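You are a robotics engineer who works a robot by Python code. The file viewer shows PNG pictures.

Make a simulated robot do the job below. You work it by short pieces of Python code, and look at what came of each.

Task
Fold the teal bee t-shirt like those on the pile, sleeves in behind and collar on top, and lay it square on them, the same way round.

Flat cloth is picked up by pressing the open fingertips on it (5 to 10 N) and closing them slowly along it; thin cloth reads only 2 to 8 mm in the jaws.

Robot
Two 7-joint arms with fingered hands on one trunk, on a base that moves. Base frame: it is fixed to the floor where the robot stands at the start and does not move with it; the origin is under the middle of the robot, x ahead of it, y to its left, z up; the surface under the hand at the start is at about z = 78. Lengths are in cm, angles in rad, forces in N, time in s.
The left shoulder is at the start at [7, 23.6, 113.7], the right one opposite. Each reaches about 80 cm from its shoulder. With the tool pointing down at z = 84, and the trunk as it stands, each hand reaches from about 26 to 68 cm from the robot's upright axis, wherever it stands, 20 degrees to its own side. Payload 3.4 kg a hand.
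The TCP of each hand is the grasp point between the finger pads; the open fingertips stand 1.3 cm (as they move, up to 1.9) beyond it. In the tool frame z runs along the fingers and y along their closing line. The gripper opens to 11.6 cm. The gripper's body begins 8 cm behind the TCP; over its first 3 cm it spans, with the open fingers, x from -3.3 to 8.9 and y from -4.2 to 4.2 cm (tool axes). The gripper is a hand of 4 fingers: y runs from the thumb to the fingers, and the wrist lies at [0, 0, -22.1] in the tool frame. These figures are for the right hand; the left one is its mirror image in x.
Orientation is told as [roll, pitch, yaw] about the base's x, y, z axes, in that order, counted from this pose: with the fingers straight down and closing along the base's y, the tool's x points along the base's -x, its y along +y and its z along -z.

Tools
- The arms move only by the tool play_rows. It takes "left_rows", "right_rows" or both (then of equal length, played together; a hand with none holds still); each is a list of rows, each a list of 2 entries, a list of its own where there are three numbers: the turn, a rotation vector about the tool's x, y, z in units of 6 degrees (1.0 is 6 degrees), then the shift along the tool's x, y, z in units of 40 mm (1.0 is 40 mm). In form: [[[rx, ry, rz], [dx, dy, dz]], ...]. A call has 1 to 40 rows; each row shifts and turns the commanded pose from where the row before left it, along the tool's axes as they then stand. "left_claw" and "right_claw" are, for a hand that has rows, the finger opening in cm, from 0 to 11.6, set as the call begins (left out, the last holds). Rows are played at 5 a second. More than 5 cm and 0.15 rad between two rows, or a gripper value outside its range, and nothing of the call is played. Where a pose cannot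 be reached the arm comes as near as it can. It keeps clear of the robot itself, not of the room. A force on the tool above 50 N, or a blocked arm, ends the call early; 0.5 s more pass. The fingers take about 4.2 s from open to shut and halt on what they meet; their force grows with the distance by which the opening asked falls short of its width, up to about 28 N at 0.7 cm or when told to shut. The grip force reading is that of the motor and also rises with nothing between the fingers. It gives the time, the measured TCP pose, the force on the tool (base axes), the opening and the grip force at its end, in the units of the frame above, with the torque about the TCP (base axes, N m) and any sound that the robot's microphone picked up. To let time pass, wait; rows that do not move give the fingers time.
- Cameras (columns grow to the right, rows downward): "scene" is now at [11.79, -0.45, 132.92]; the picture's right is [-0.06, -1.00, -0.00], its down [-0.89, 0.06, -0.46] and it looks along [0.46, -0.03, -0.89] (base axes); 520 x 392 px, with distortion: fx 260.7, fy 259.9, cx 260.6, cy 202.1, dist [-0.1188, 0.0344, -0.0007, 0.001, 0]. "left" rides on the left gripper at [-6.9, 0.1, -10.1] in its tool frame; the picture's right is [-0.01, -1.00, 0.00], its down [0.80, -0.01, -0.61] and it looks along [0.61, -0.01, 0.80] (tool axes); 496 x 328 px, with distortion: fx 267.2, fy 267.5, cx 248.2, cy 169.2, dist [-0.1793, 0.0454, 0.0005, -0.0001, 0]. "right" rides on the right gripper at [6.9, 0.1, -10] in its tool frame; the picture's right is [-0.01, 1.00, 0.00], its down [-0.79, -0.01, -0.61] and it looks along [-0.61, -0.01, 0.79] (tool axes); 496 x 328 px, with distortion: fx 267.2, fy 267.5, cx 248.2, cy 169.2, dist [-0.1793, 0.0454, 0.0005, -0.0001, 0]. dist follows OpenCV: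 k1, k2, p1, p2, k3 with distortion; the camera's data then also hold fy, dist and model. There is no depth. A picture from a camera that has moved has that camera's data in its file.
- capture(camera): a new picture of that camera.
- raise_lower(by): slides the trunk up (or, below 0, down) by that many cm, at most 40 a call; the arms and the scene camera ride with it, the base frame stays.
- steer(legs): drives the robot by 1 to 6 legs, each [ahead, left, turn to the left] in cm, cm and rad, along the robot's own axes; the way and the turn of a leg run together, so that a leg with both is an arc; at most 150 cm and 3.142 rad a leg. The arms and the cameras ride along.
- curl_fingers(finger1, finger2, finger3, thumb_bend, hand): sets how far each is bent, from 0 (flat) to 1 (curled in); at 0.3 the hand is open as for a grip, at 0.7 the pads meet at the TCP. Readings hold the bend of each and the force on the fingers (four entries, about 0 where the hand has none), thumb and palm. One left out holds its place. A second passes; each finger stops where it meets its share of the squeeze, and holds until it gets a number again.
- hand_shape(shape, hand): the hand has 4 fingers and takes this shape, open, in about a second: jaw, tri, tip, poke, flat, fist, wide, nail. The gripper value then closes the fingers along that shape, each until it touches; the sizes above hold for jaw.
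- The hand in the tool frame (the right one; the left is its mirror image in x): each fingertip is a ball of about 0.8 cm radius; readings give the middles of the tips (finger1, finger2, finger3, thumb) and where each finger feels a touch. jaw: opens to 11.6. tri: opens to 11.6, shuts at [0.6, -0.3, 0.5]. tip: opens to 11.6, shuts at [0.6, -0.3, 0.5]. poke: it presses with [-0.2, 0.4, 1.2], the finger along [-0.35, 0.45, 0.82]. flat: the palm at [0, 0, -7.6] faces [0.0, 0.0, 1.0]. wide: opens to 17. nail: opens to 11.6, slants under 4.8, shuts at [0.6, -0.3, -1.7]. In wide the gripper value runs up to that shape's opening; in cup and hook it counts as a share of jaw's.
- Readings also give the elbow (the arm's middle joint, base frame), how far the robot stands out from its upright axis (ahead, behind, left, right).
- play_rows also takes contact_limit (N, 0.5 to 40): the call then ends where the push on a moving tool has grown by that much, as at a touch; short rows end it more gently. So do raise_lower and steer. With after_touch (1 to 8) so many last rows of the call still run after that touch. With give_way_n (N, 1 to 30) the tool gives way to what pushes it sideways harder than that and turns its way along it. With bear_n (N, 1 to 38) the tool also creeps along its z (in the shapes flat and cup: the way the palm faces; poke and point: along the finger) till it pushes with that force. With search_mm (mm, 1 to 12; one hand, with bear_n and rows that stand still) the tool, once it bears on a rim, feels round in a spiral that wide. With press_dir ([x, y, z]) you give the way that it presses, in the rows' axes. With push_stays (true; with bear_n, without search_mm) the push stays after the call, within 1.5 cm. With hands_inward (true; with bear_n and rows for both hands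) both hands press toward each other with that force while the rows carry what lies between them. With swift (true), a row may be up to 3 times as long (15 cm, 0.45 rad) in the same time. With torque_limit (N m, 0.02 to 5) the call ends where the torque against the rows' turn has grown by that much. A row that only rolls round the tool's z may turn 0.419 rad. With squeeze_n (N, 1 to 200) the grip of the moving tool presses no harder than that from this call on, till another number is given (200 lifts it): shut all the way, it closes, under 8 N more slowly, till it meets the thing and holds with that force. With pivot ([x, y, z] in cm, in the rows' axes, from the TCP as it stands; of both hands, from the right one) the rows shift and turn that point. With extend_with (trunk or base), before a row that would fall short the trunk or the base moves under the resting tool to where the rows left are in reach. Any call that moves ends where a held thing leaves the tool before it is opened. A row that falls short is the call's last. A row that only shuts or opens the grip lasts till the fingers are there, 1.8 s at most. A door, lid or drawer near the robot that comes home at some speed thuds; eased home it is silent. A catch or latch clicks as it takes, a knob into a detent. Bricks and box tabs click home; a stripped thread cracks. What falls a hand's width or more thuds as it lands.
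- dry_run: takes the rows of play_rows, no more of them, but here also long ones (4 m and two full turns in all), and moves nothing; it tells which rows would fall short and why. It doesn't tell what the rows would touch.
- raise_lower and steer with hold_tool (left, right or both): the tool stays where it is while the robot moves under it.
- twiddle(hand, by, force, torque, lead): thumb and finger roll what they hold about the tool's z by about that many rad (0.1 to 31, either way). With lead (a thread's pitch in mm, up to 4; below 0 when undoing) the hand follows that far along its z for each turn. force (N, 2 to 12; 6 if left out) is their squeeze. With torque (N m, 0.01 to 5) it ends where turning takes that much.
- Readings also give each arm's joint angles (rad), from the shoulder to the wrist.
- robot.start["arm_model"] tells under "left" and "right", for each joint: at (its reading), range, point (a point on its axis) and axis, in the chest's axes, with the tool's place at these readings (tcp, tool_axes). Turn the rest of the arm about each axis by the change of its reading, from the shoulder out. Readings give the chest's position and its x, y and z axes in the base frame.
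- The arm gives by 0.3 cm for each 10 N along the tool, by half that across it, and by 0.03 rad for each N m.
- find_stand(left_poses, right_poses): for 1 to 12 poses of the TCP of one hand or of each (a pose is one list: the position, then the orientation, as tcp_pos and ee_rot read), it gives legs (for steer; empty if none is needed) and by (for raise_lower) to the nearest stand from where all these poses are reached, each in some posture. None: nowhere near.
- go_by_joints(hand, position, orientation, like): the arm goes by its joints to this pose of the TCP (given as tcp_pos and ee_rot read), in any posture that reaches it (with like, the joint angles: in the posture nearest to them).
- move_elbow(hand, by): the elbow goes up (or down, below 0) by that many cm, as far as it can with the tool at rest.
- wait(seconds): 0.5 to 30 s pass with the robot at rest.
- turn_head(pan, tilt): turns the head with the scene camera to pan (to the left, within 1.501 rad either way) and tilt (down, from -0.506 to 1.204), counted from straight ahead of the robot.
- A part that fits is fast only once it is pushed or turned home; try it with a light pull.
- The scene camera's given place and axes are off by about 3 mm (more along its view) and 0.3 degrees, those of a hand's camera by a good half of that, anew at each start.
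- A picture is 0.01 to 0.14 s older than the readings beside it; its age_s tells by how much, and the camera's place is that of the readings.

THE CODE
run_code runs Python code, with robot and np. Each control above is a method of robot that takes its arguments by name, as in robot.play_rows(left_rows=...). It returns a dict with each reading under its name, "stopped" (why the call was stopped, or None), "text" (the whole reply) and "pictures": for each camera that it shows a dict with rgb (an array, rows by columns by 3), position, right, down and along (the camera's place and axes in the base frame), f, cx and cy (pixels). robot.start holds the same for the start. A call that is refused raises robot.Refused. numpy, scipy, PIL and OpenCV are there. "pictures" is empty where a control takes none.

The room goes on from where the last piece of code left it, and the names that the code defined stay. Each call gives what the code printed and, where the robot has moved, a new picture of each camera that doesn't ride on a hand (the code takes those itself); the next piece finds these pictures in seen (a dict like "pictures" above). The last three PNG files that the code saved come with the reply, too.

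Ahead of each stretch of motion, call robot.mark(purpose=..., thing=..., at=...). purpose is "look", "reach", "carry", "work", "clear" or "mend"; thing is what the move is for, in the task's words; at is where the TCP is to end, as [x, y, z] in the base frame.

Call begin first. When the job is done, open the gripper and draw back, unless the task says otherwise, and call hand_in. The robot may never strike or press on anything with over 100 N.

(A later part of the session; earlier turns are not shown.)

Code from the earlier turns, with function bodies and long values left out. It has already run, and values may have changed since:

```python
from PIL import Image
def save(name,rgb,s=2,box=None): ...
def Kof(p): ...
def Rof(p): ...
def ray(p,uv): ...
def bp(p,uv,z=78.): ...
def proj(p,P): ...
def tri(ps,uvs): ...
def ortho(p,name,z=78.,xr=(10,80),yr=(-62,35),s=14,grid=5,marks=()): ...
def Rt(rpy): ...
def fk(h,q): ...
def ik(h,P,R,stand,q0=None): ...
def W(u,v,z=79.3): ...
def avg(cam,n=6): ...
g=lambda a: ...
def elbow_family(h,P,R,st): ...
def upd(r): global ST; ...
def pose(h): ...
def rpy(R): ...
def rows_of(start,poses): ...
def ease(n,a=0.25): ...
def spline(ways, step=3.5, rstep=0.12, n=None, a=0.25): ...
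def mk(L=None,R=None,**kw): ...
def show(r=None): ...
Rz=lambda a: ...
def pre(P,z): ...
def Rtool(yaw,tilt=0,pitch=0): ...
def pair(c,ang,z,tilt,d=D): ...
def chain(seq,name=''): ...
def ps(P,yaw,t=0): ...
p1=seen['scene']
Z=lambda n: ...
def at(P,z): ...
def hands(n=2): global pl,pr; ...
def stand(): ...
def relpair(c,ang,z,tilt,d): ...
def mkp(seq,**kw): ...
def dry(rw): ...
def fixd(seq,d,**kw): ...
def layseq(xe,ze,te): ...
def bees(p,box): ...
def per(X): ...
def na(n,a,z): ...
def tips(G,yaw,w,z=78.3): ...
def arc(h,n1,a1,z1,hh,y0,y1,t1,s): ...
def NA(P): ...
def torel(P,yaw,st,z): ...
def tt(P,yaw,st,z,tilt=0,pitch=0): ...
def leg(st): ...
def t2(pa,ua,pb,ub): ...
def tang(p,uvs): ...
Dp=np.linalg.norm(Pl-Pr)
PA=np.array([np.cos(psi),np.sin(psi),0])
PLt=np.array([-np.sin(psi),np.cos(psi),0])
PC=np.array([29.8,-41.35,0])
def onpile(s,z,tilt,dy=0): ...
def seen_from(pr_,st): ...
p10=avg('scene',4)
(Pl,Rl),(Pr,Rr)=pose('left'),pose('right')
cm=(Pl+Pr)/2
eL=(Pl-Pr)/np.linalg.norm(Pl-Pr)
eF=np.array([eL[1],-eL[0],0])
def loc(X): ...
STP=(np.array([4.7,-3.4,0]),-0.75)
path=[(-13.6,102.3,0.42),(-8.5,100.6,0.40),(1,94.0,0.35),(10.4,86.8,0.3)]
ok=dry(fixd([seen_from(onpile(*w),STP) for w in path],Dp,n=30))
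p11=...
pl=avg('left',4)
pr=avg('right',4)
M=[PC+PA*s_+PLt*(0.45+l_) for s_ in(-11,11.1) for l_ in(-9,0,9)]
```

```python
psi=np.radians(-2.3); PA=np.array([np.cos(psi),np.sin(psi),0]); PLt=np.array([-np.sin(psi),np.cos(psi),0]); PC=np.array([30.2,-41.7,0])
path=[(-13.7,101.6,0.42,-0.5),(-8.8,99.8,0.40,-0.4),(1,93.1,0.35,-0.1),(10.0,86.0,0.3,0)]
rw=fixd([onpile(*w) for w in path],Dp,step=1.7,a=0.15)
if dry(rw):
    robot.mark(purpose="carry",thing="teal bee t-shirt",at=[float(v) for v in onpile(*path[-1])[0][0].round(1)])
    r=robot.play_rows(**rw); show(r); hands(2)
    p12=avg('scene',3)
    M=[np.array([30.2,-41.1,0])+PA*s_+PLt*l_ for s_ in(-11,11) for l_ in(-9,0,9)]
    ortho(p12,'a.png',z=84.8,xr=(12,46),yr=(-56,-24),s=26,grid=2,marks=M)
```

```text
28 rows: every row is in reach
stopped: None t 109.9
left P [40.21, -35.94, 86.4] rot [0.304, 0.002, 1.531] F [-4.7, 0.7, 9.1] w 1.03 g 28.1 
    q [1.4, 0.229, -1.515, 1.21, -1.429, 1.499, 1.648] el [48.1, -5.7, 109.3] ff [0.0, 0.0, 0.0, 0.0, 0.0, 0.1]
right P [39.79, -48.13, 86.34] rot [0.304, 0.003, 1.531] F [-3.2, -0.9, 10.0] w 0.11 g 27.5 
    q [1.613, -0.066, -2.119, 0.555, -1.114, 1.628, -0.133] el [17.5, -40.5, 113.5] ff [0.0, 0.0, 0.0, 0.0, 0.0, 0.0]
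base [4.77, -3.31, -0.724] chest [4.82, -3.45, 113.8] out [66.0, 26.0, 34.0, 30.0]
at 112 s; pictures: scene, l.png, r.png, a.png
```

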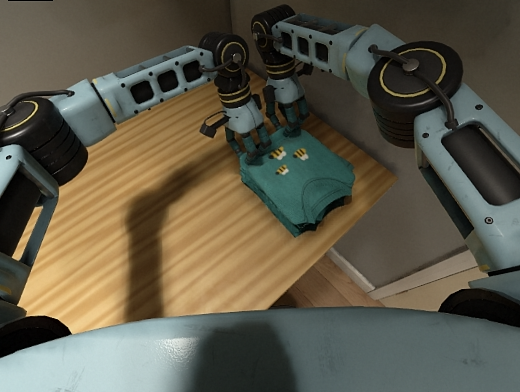

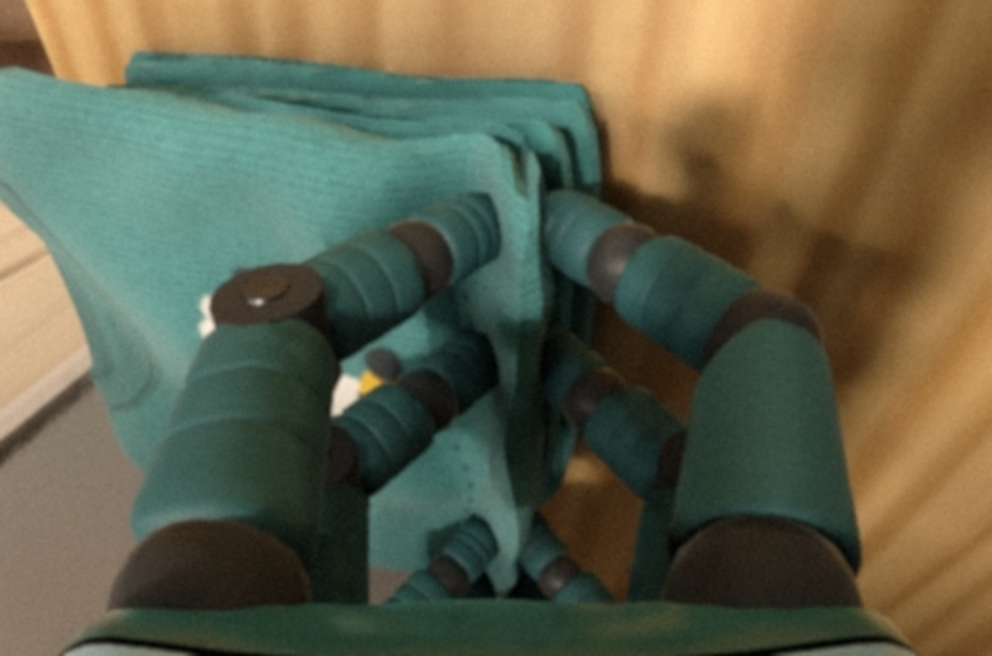

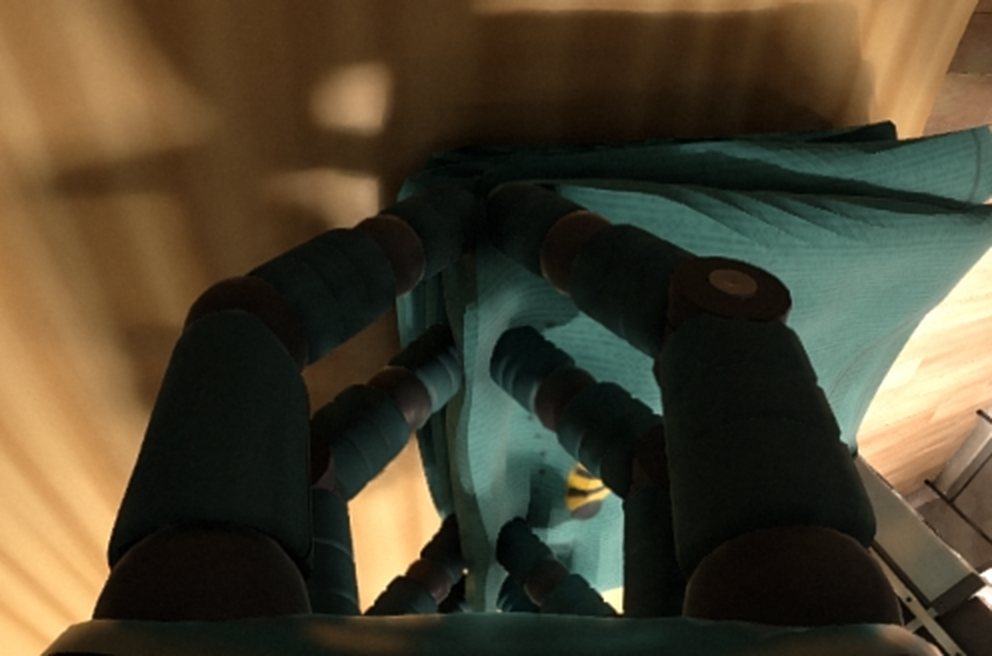

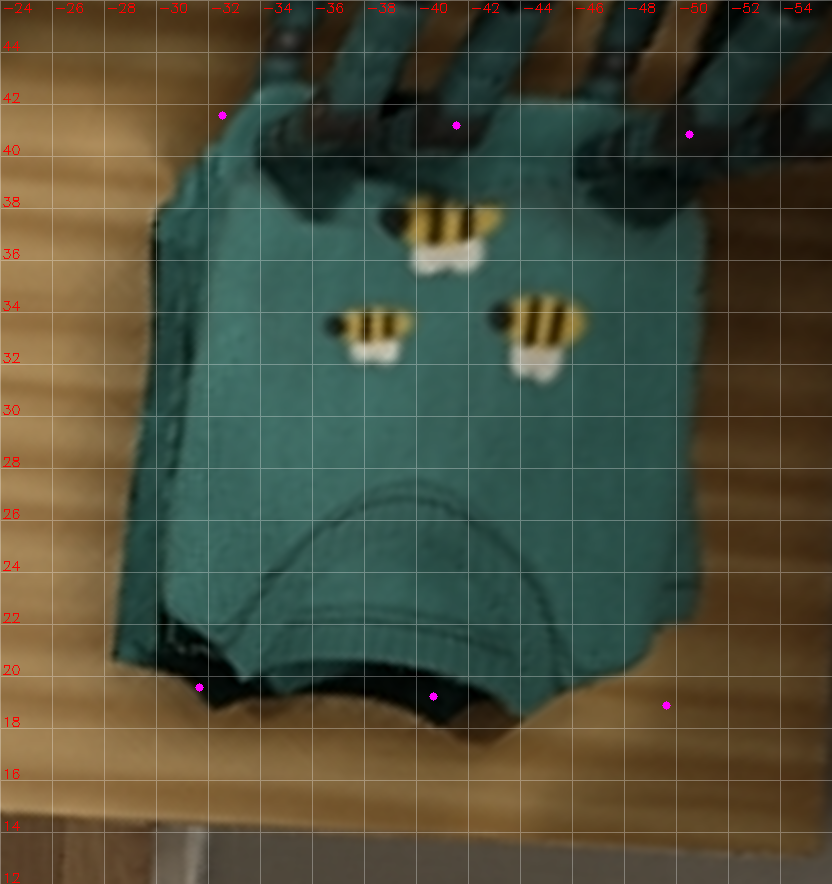

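```python
rw=mkp([onpile(11.3,87.2,0.25)],n=8,a=0.3)
if dry(rw):
    robot.mark(purpose="clear",thing="teal bee t-shirt",at=[float(v) for v in onpile(11.3,87.2,0.25)[0][0].round(1)])
    r=robot.play_rows(left_claw=4.0,right_claw=4.0,**rw); show(r); hands(2)
    save('l.png',g(pl['rgb'])); save('r.png',g(pr['rgb']))
    p12=avg('scene',3); ortho(p12,'a.png',z=85.5,xr=(12,46),yr=(-56,-24),s=26,grid=2,marks=M)
```

```text
8 rows: every row is in reach
stopped: None t 116.4
left P [41.87, -36.1, 86.86] rot [0.248, -0.002, 1.529] F [-0.4, 1.0, -0.8] w 4.1 g 0.0 
    q [1.429, 0.232, -1.527, 1.213, -1.459, 1.51, 1.653] el [48.3, -5.7, 110.1] ff [0.0, 0.0, 0.1, 0.0, 0.0, 0.0]
right P [41.36, -48.37, 86.85] rot [0.25, -0.003, 1.531] F [-0.2, -0.2, 0.4] w 4.18 g 0.1 
    q [1.627, -0.065, -2.1, 0.552, -1.112, 1.595, -0.136] el [17.5, -40.5, 113.8] ff [0.0, 0.1, 0.0, 0.1, 0.0, 0.0]
base [4.79, -3.31, -0.724] chest [5.15, -3.64, 113.77] out [67.0, 26.0, 34.0, 30.0]
at 117 s; pictures: scene, l.png, r.png, a.png
```

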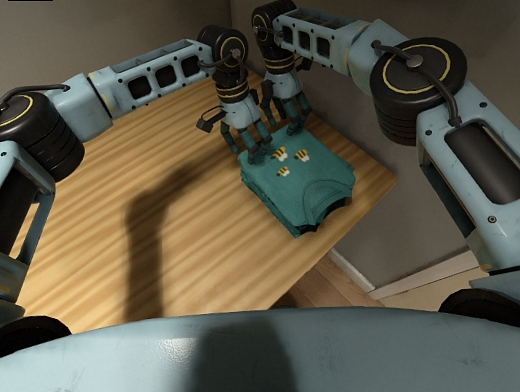

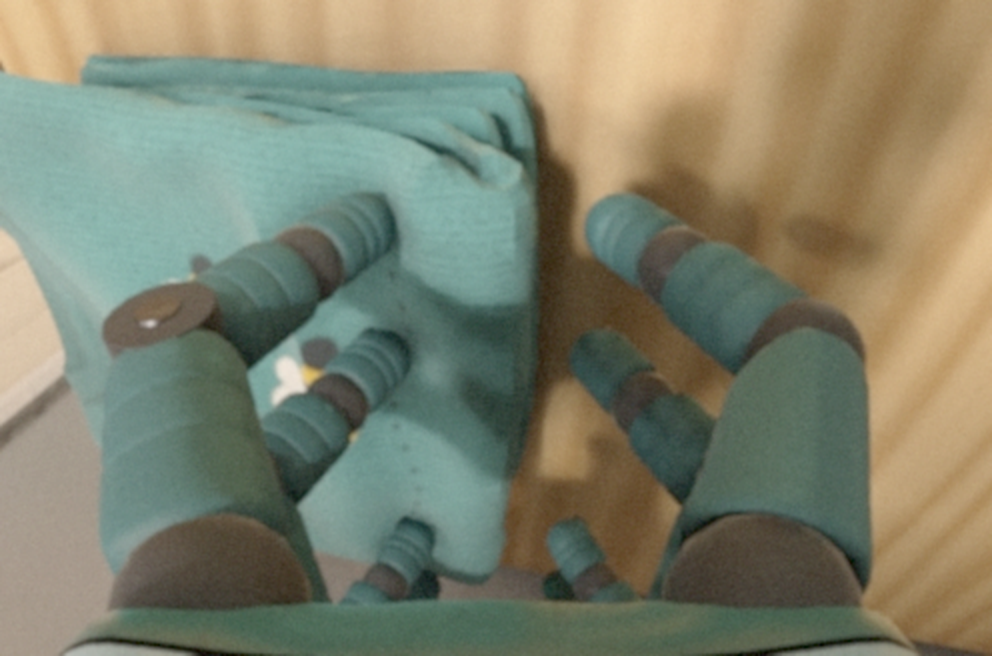

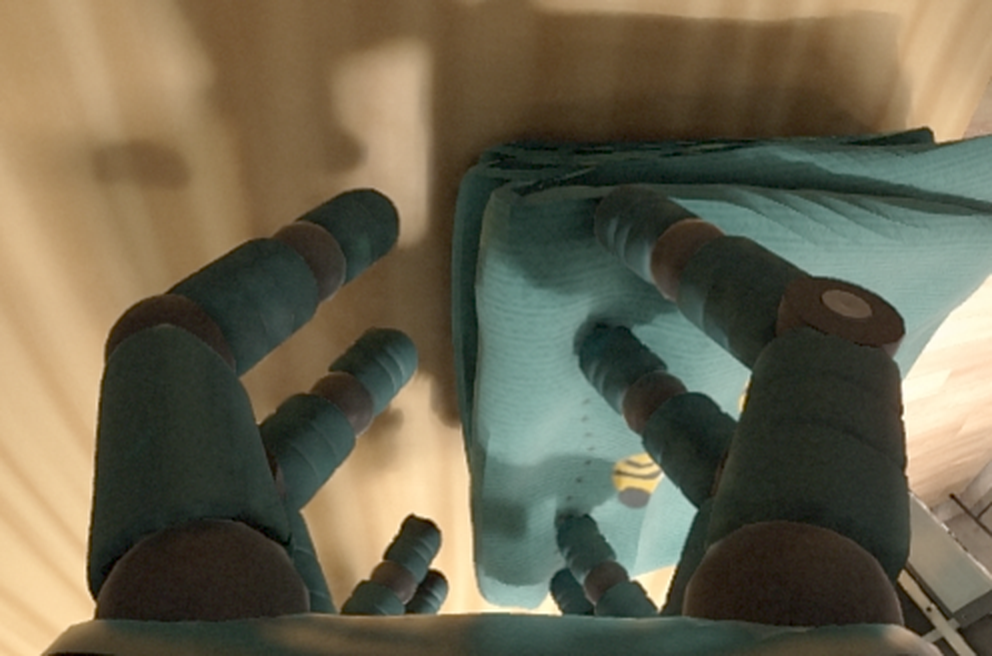

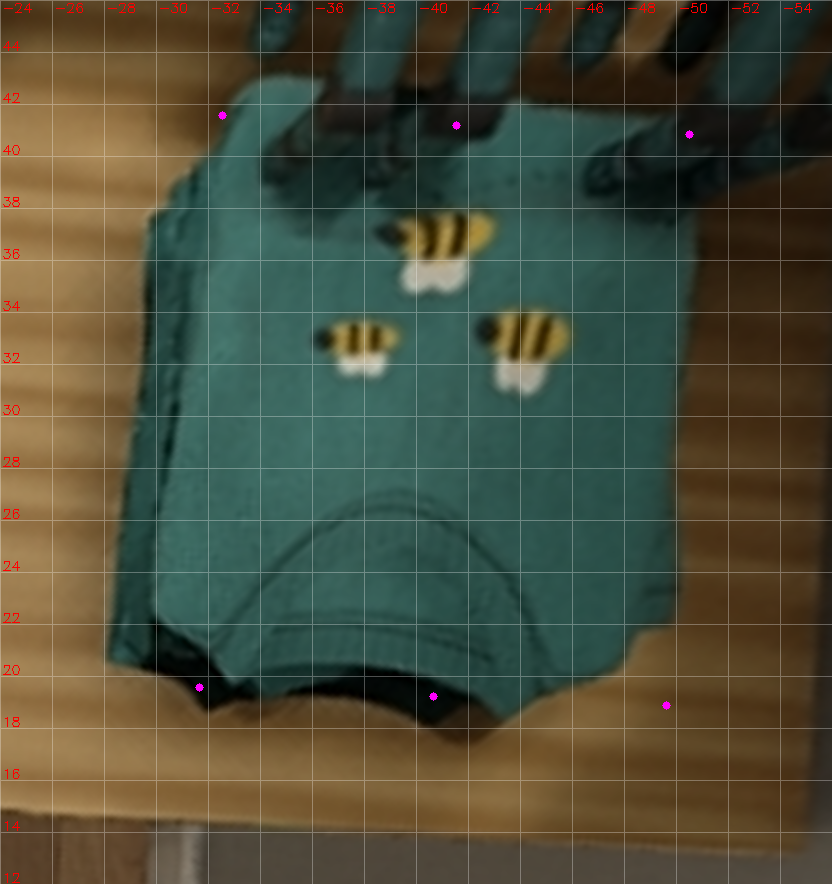

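```python
(Pl,Rl),(Pr,Rr)=pose('left'),pose('right'); yp=psi+np.pi/2
L=[(Pl+[0.4,0,3.5],Rtool(yp,0.2)),(np.array([46,-18,103.]),Rtool(yp-0.15,0.0))]
R=[(Pr+[0.4,0,3.5],Rtool(yp,0.2)),(np.array([44,-42,103.]),Rtool(yp-0.15,0.0))]
rw=mk(L=L,R=R)
if dry(rw):
    robot.mark(purpose="clear",thing="teal bee t-shirt",at=[46.0,-18.0,103.0])
    r=robot.play_rows(left_claw=8.0,right_claw=8.0,**rw); show(r)
    pl=avg('left',4); pr=avg('right',4); save('l.png',g(pl['rgb'])); save('r.png',g(pr['rgb']))
    p13=avg('scene',4); ortho(p13,'a.png',z=85.5,xr=(12,46),yr=(-56,-24),s=26,grid=2,marks=M)
```

```text
10 rows: every row is in reach
stopped: None t 120.0
left P [46.03, -17.95, 102.94] rot [0.0, -0.002, 1.386] F [-0.7, 0.3, 0.4] w 7.94 g 0.0 
    q [1.716, 0.859, -1.361, 2.012, -1.346, 1.817, 1.731] el [53.0, 10.7, 117.2] ff [0.0, 0.1, 0.1, 0.0, 0.1, 0.1]
right P [43.95, -41.95, 103.02] rot [-0.005, 0.002, 1.379] F [-0.4, 0.4, 0.5] w 7.94 g 0.1 
    q [2.012, 0.115, -1.932, 1.044, -1.047, 1.539, 0.311] el [13.0, -42.8, 124.6] ff [0.0, 0.1, 0.0, 0.1, 0.0, 0.0]
base [4.79, -3.3, -0.724] chest [5.16, -3.54, 113.77] out [62.0, 26.0, 49.0, 32.0]
at 120 s; pictures: scene, l.png, r.png, a.png
```

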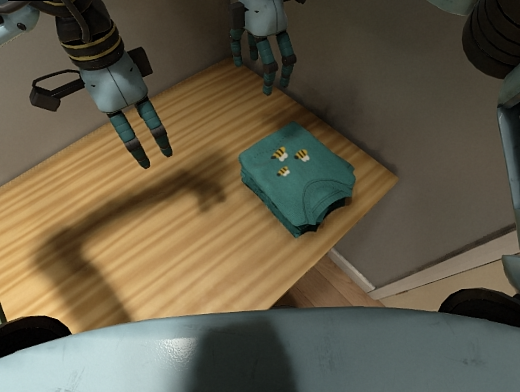

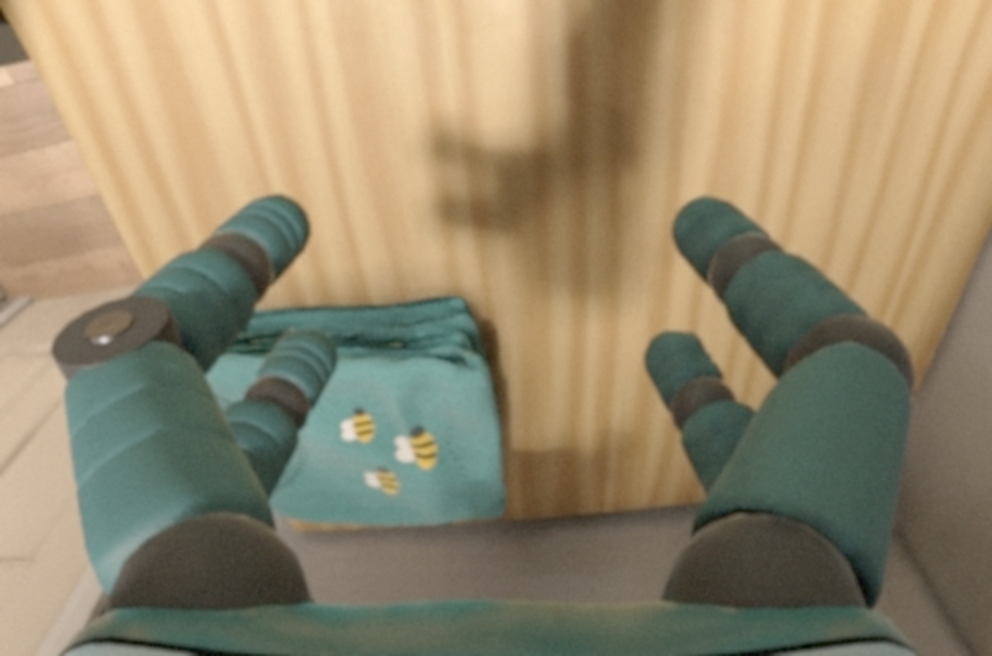

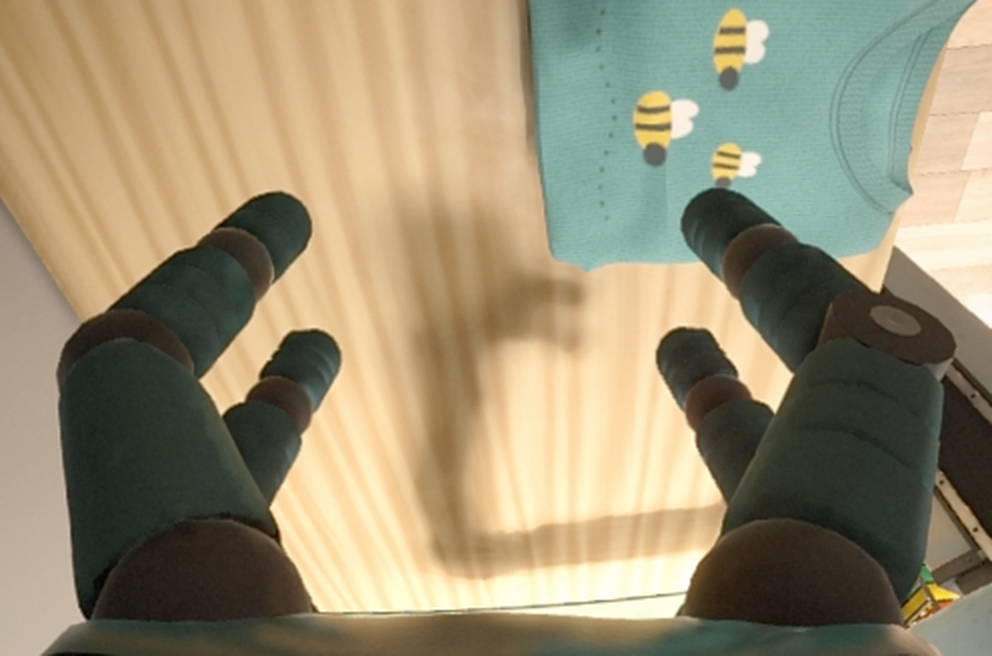

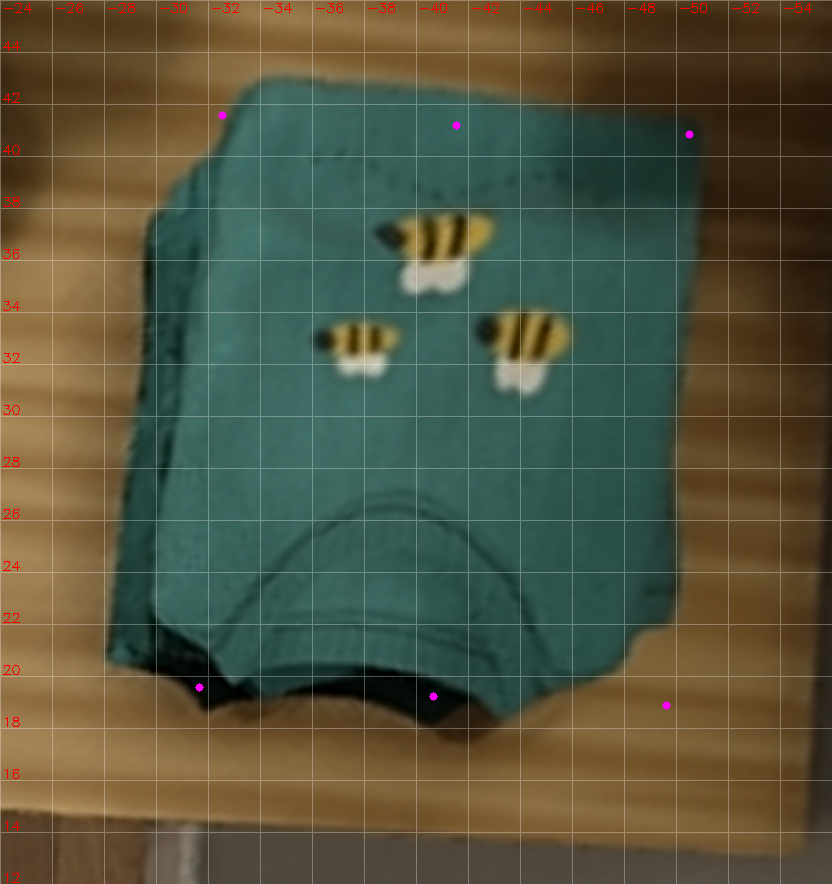

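```python
p14=avg('scene',4); print('change',np.abs(p14['rgb'].astype(int)-p13['rgb'])[110:245,230:365].mean())
def o2px(c,r_,z=85.5): return proj(p13,[[46-r_/26,-24-c/26,z]])[0]
for nm,(c,r_),ur in(('beeC',(440,237),(653,120)),('beeA',(532,335),(732,45)),('beeB',(362,338),(727,162)),('collar tip L',(232,685),(912,192)),('neck',(400,492),(831,115)),('far left corner',(250,85),(555,258))):
    X,e=tri([p13,pr],[o2px(c,r_),np.array(ur)/2-.25]); print(nm,X.round(1),e)
ortho(pr,'b.png',z=86,xr=(12,46),yr=(-56,-24),s=26,grid=2,marks=M)
a=ortho(p11,None,z=78,xr=(12,46),yr=(-56,-24),s=18); b_=ortho(p14,None,z=78,xr=(12,46),yr=(-56,-24),s=18); c_=ortho(p1,None,z=78,xr=(12,46),yr=(-56,-24),s=18)
Image.fromarray(g(np.hstack([c_,b_]))).save('c.png')
save('s.png',g(p14['rgb']),8,(225,110,375,250))
```

```text
change 0.5270598994055784
beeC [ 36.5 -40.5  86.3] [array([0.3, 0. ]), array([-0.5,  0.5])]
beeA [ 32.6 -43.7  86.7] [array([ 0.3, -0. ]), array([-0.6,  0.6])]
beeB [ 32.6 -37.6  86.2] [array([0.5, 0. ]), array([-0.8,  0.7])]
collar tip L [ 19.8 -33.4  84.4] [array([ 0.3, -0. ]), array([-0.4,  0.3])]
neck [ 26.8 -39.3  85.9] [array([ 0.8, -0.1]), array([-1.4,  1.2])]
far left corner [ 42.4 -33.4  85.9] [array([0.3, 0.1]), array([-0.4,  0.4])]
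at 120 s; pictures: b.png, c.png, s.png
```

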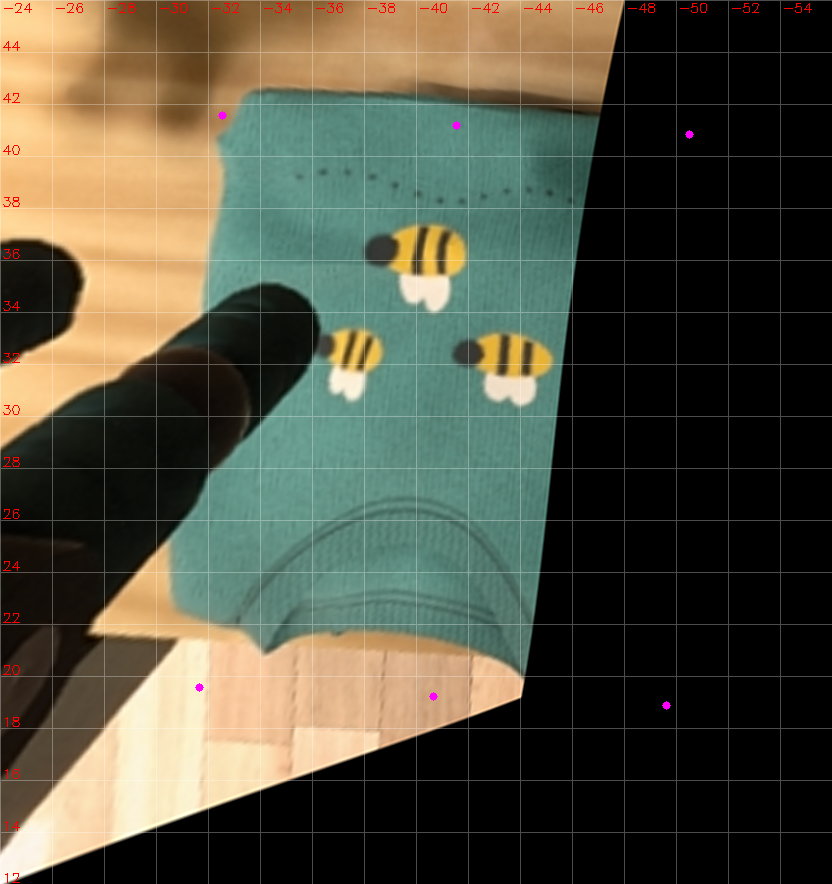

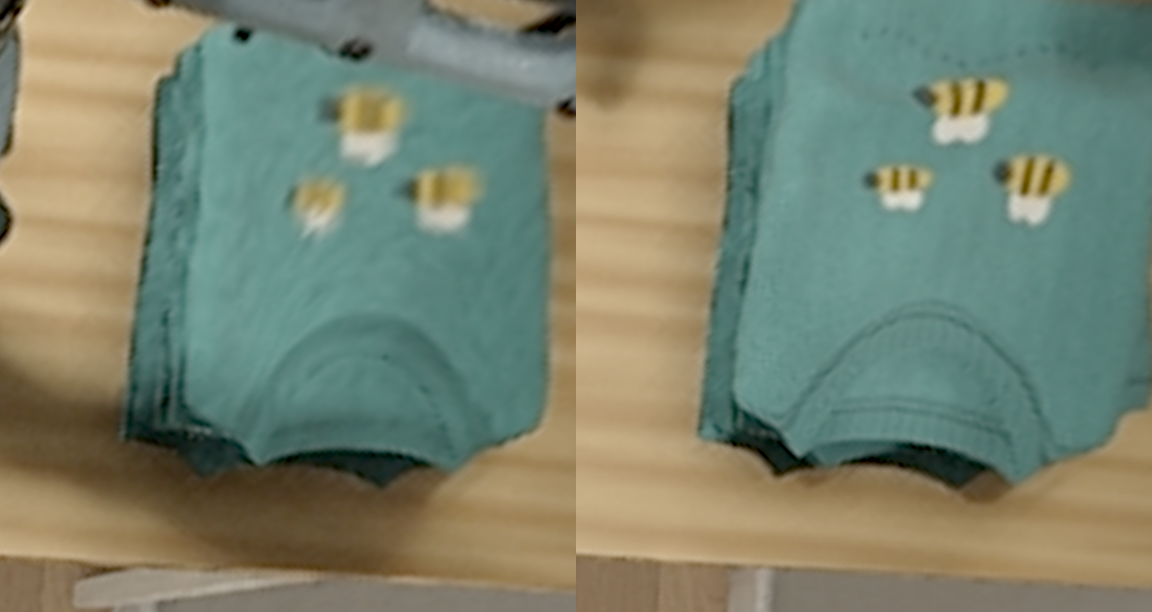

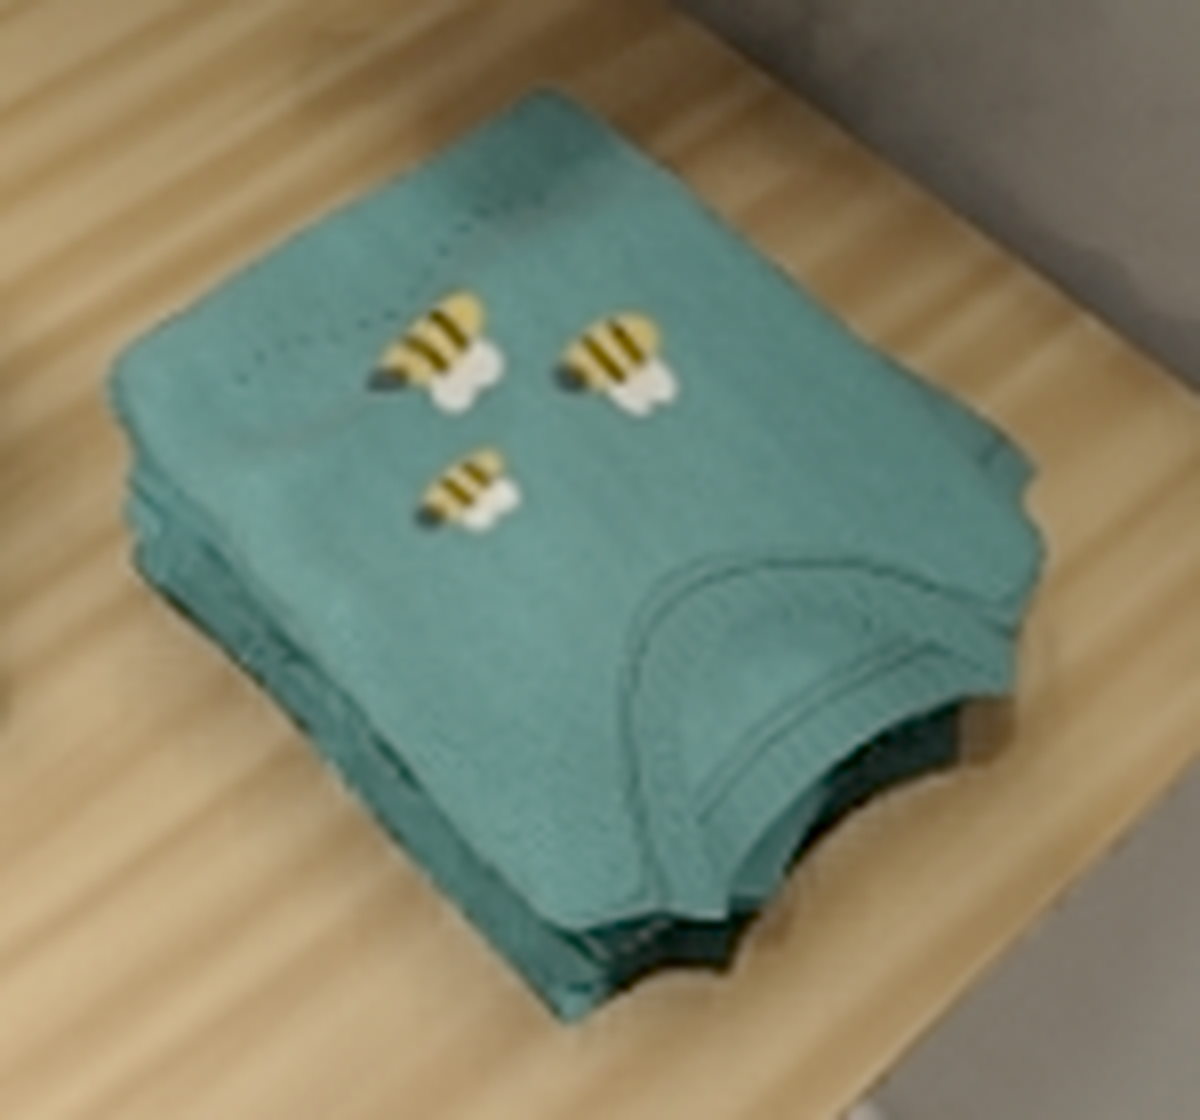

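Request:
hand_in()

```text
Handed in.
```

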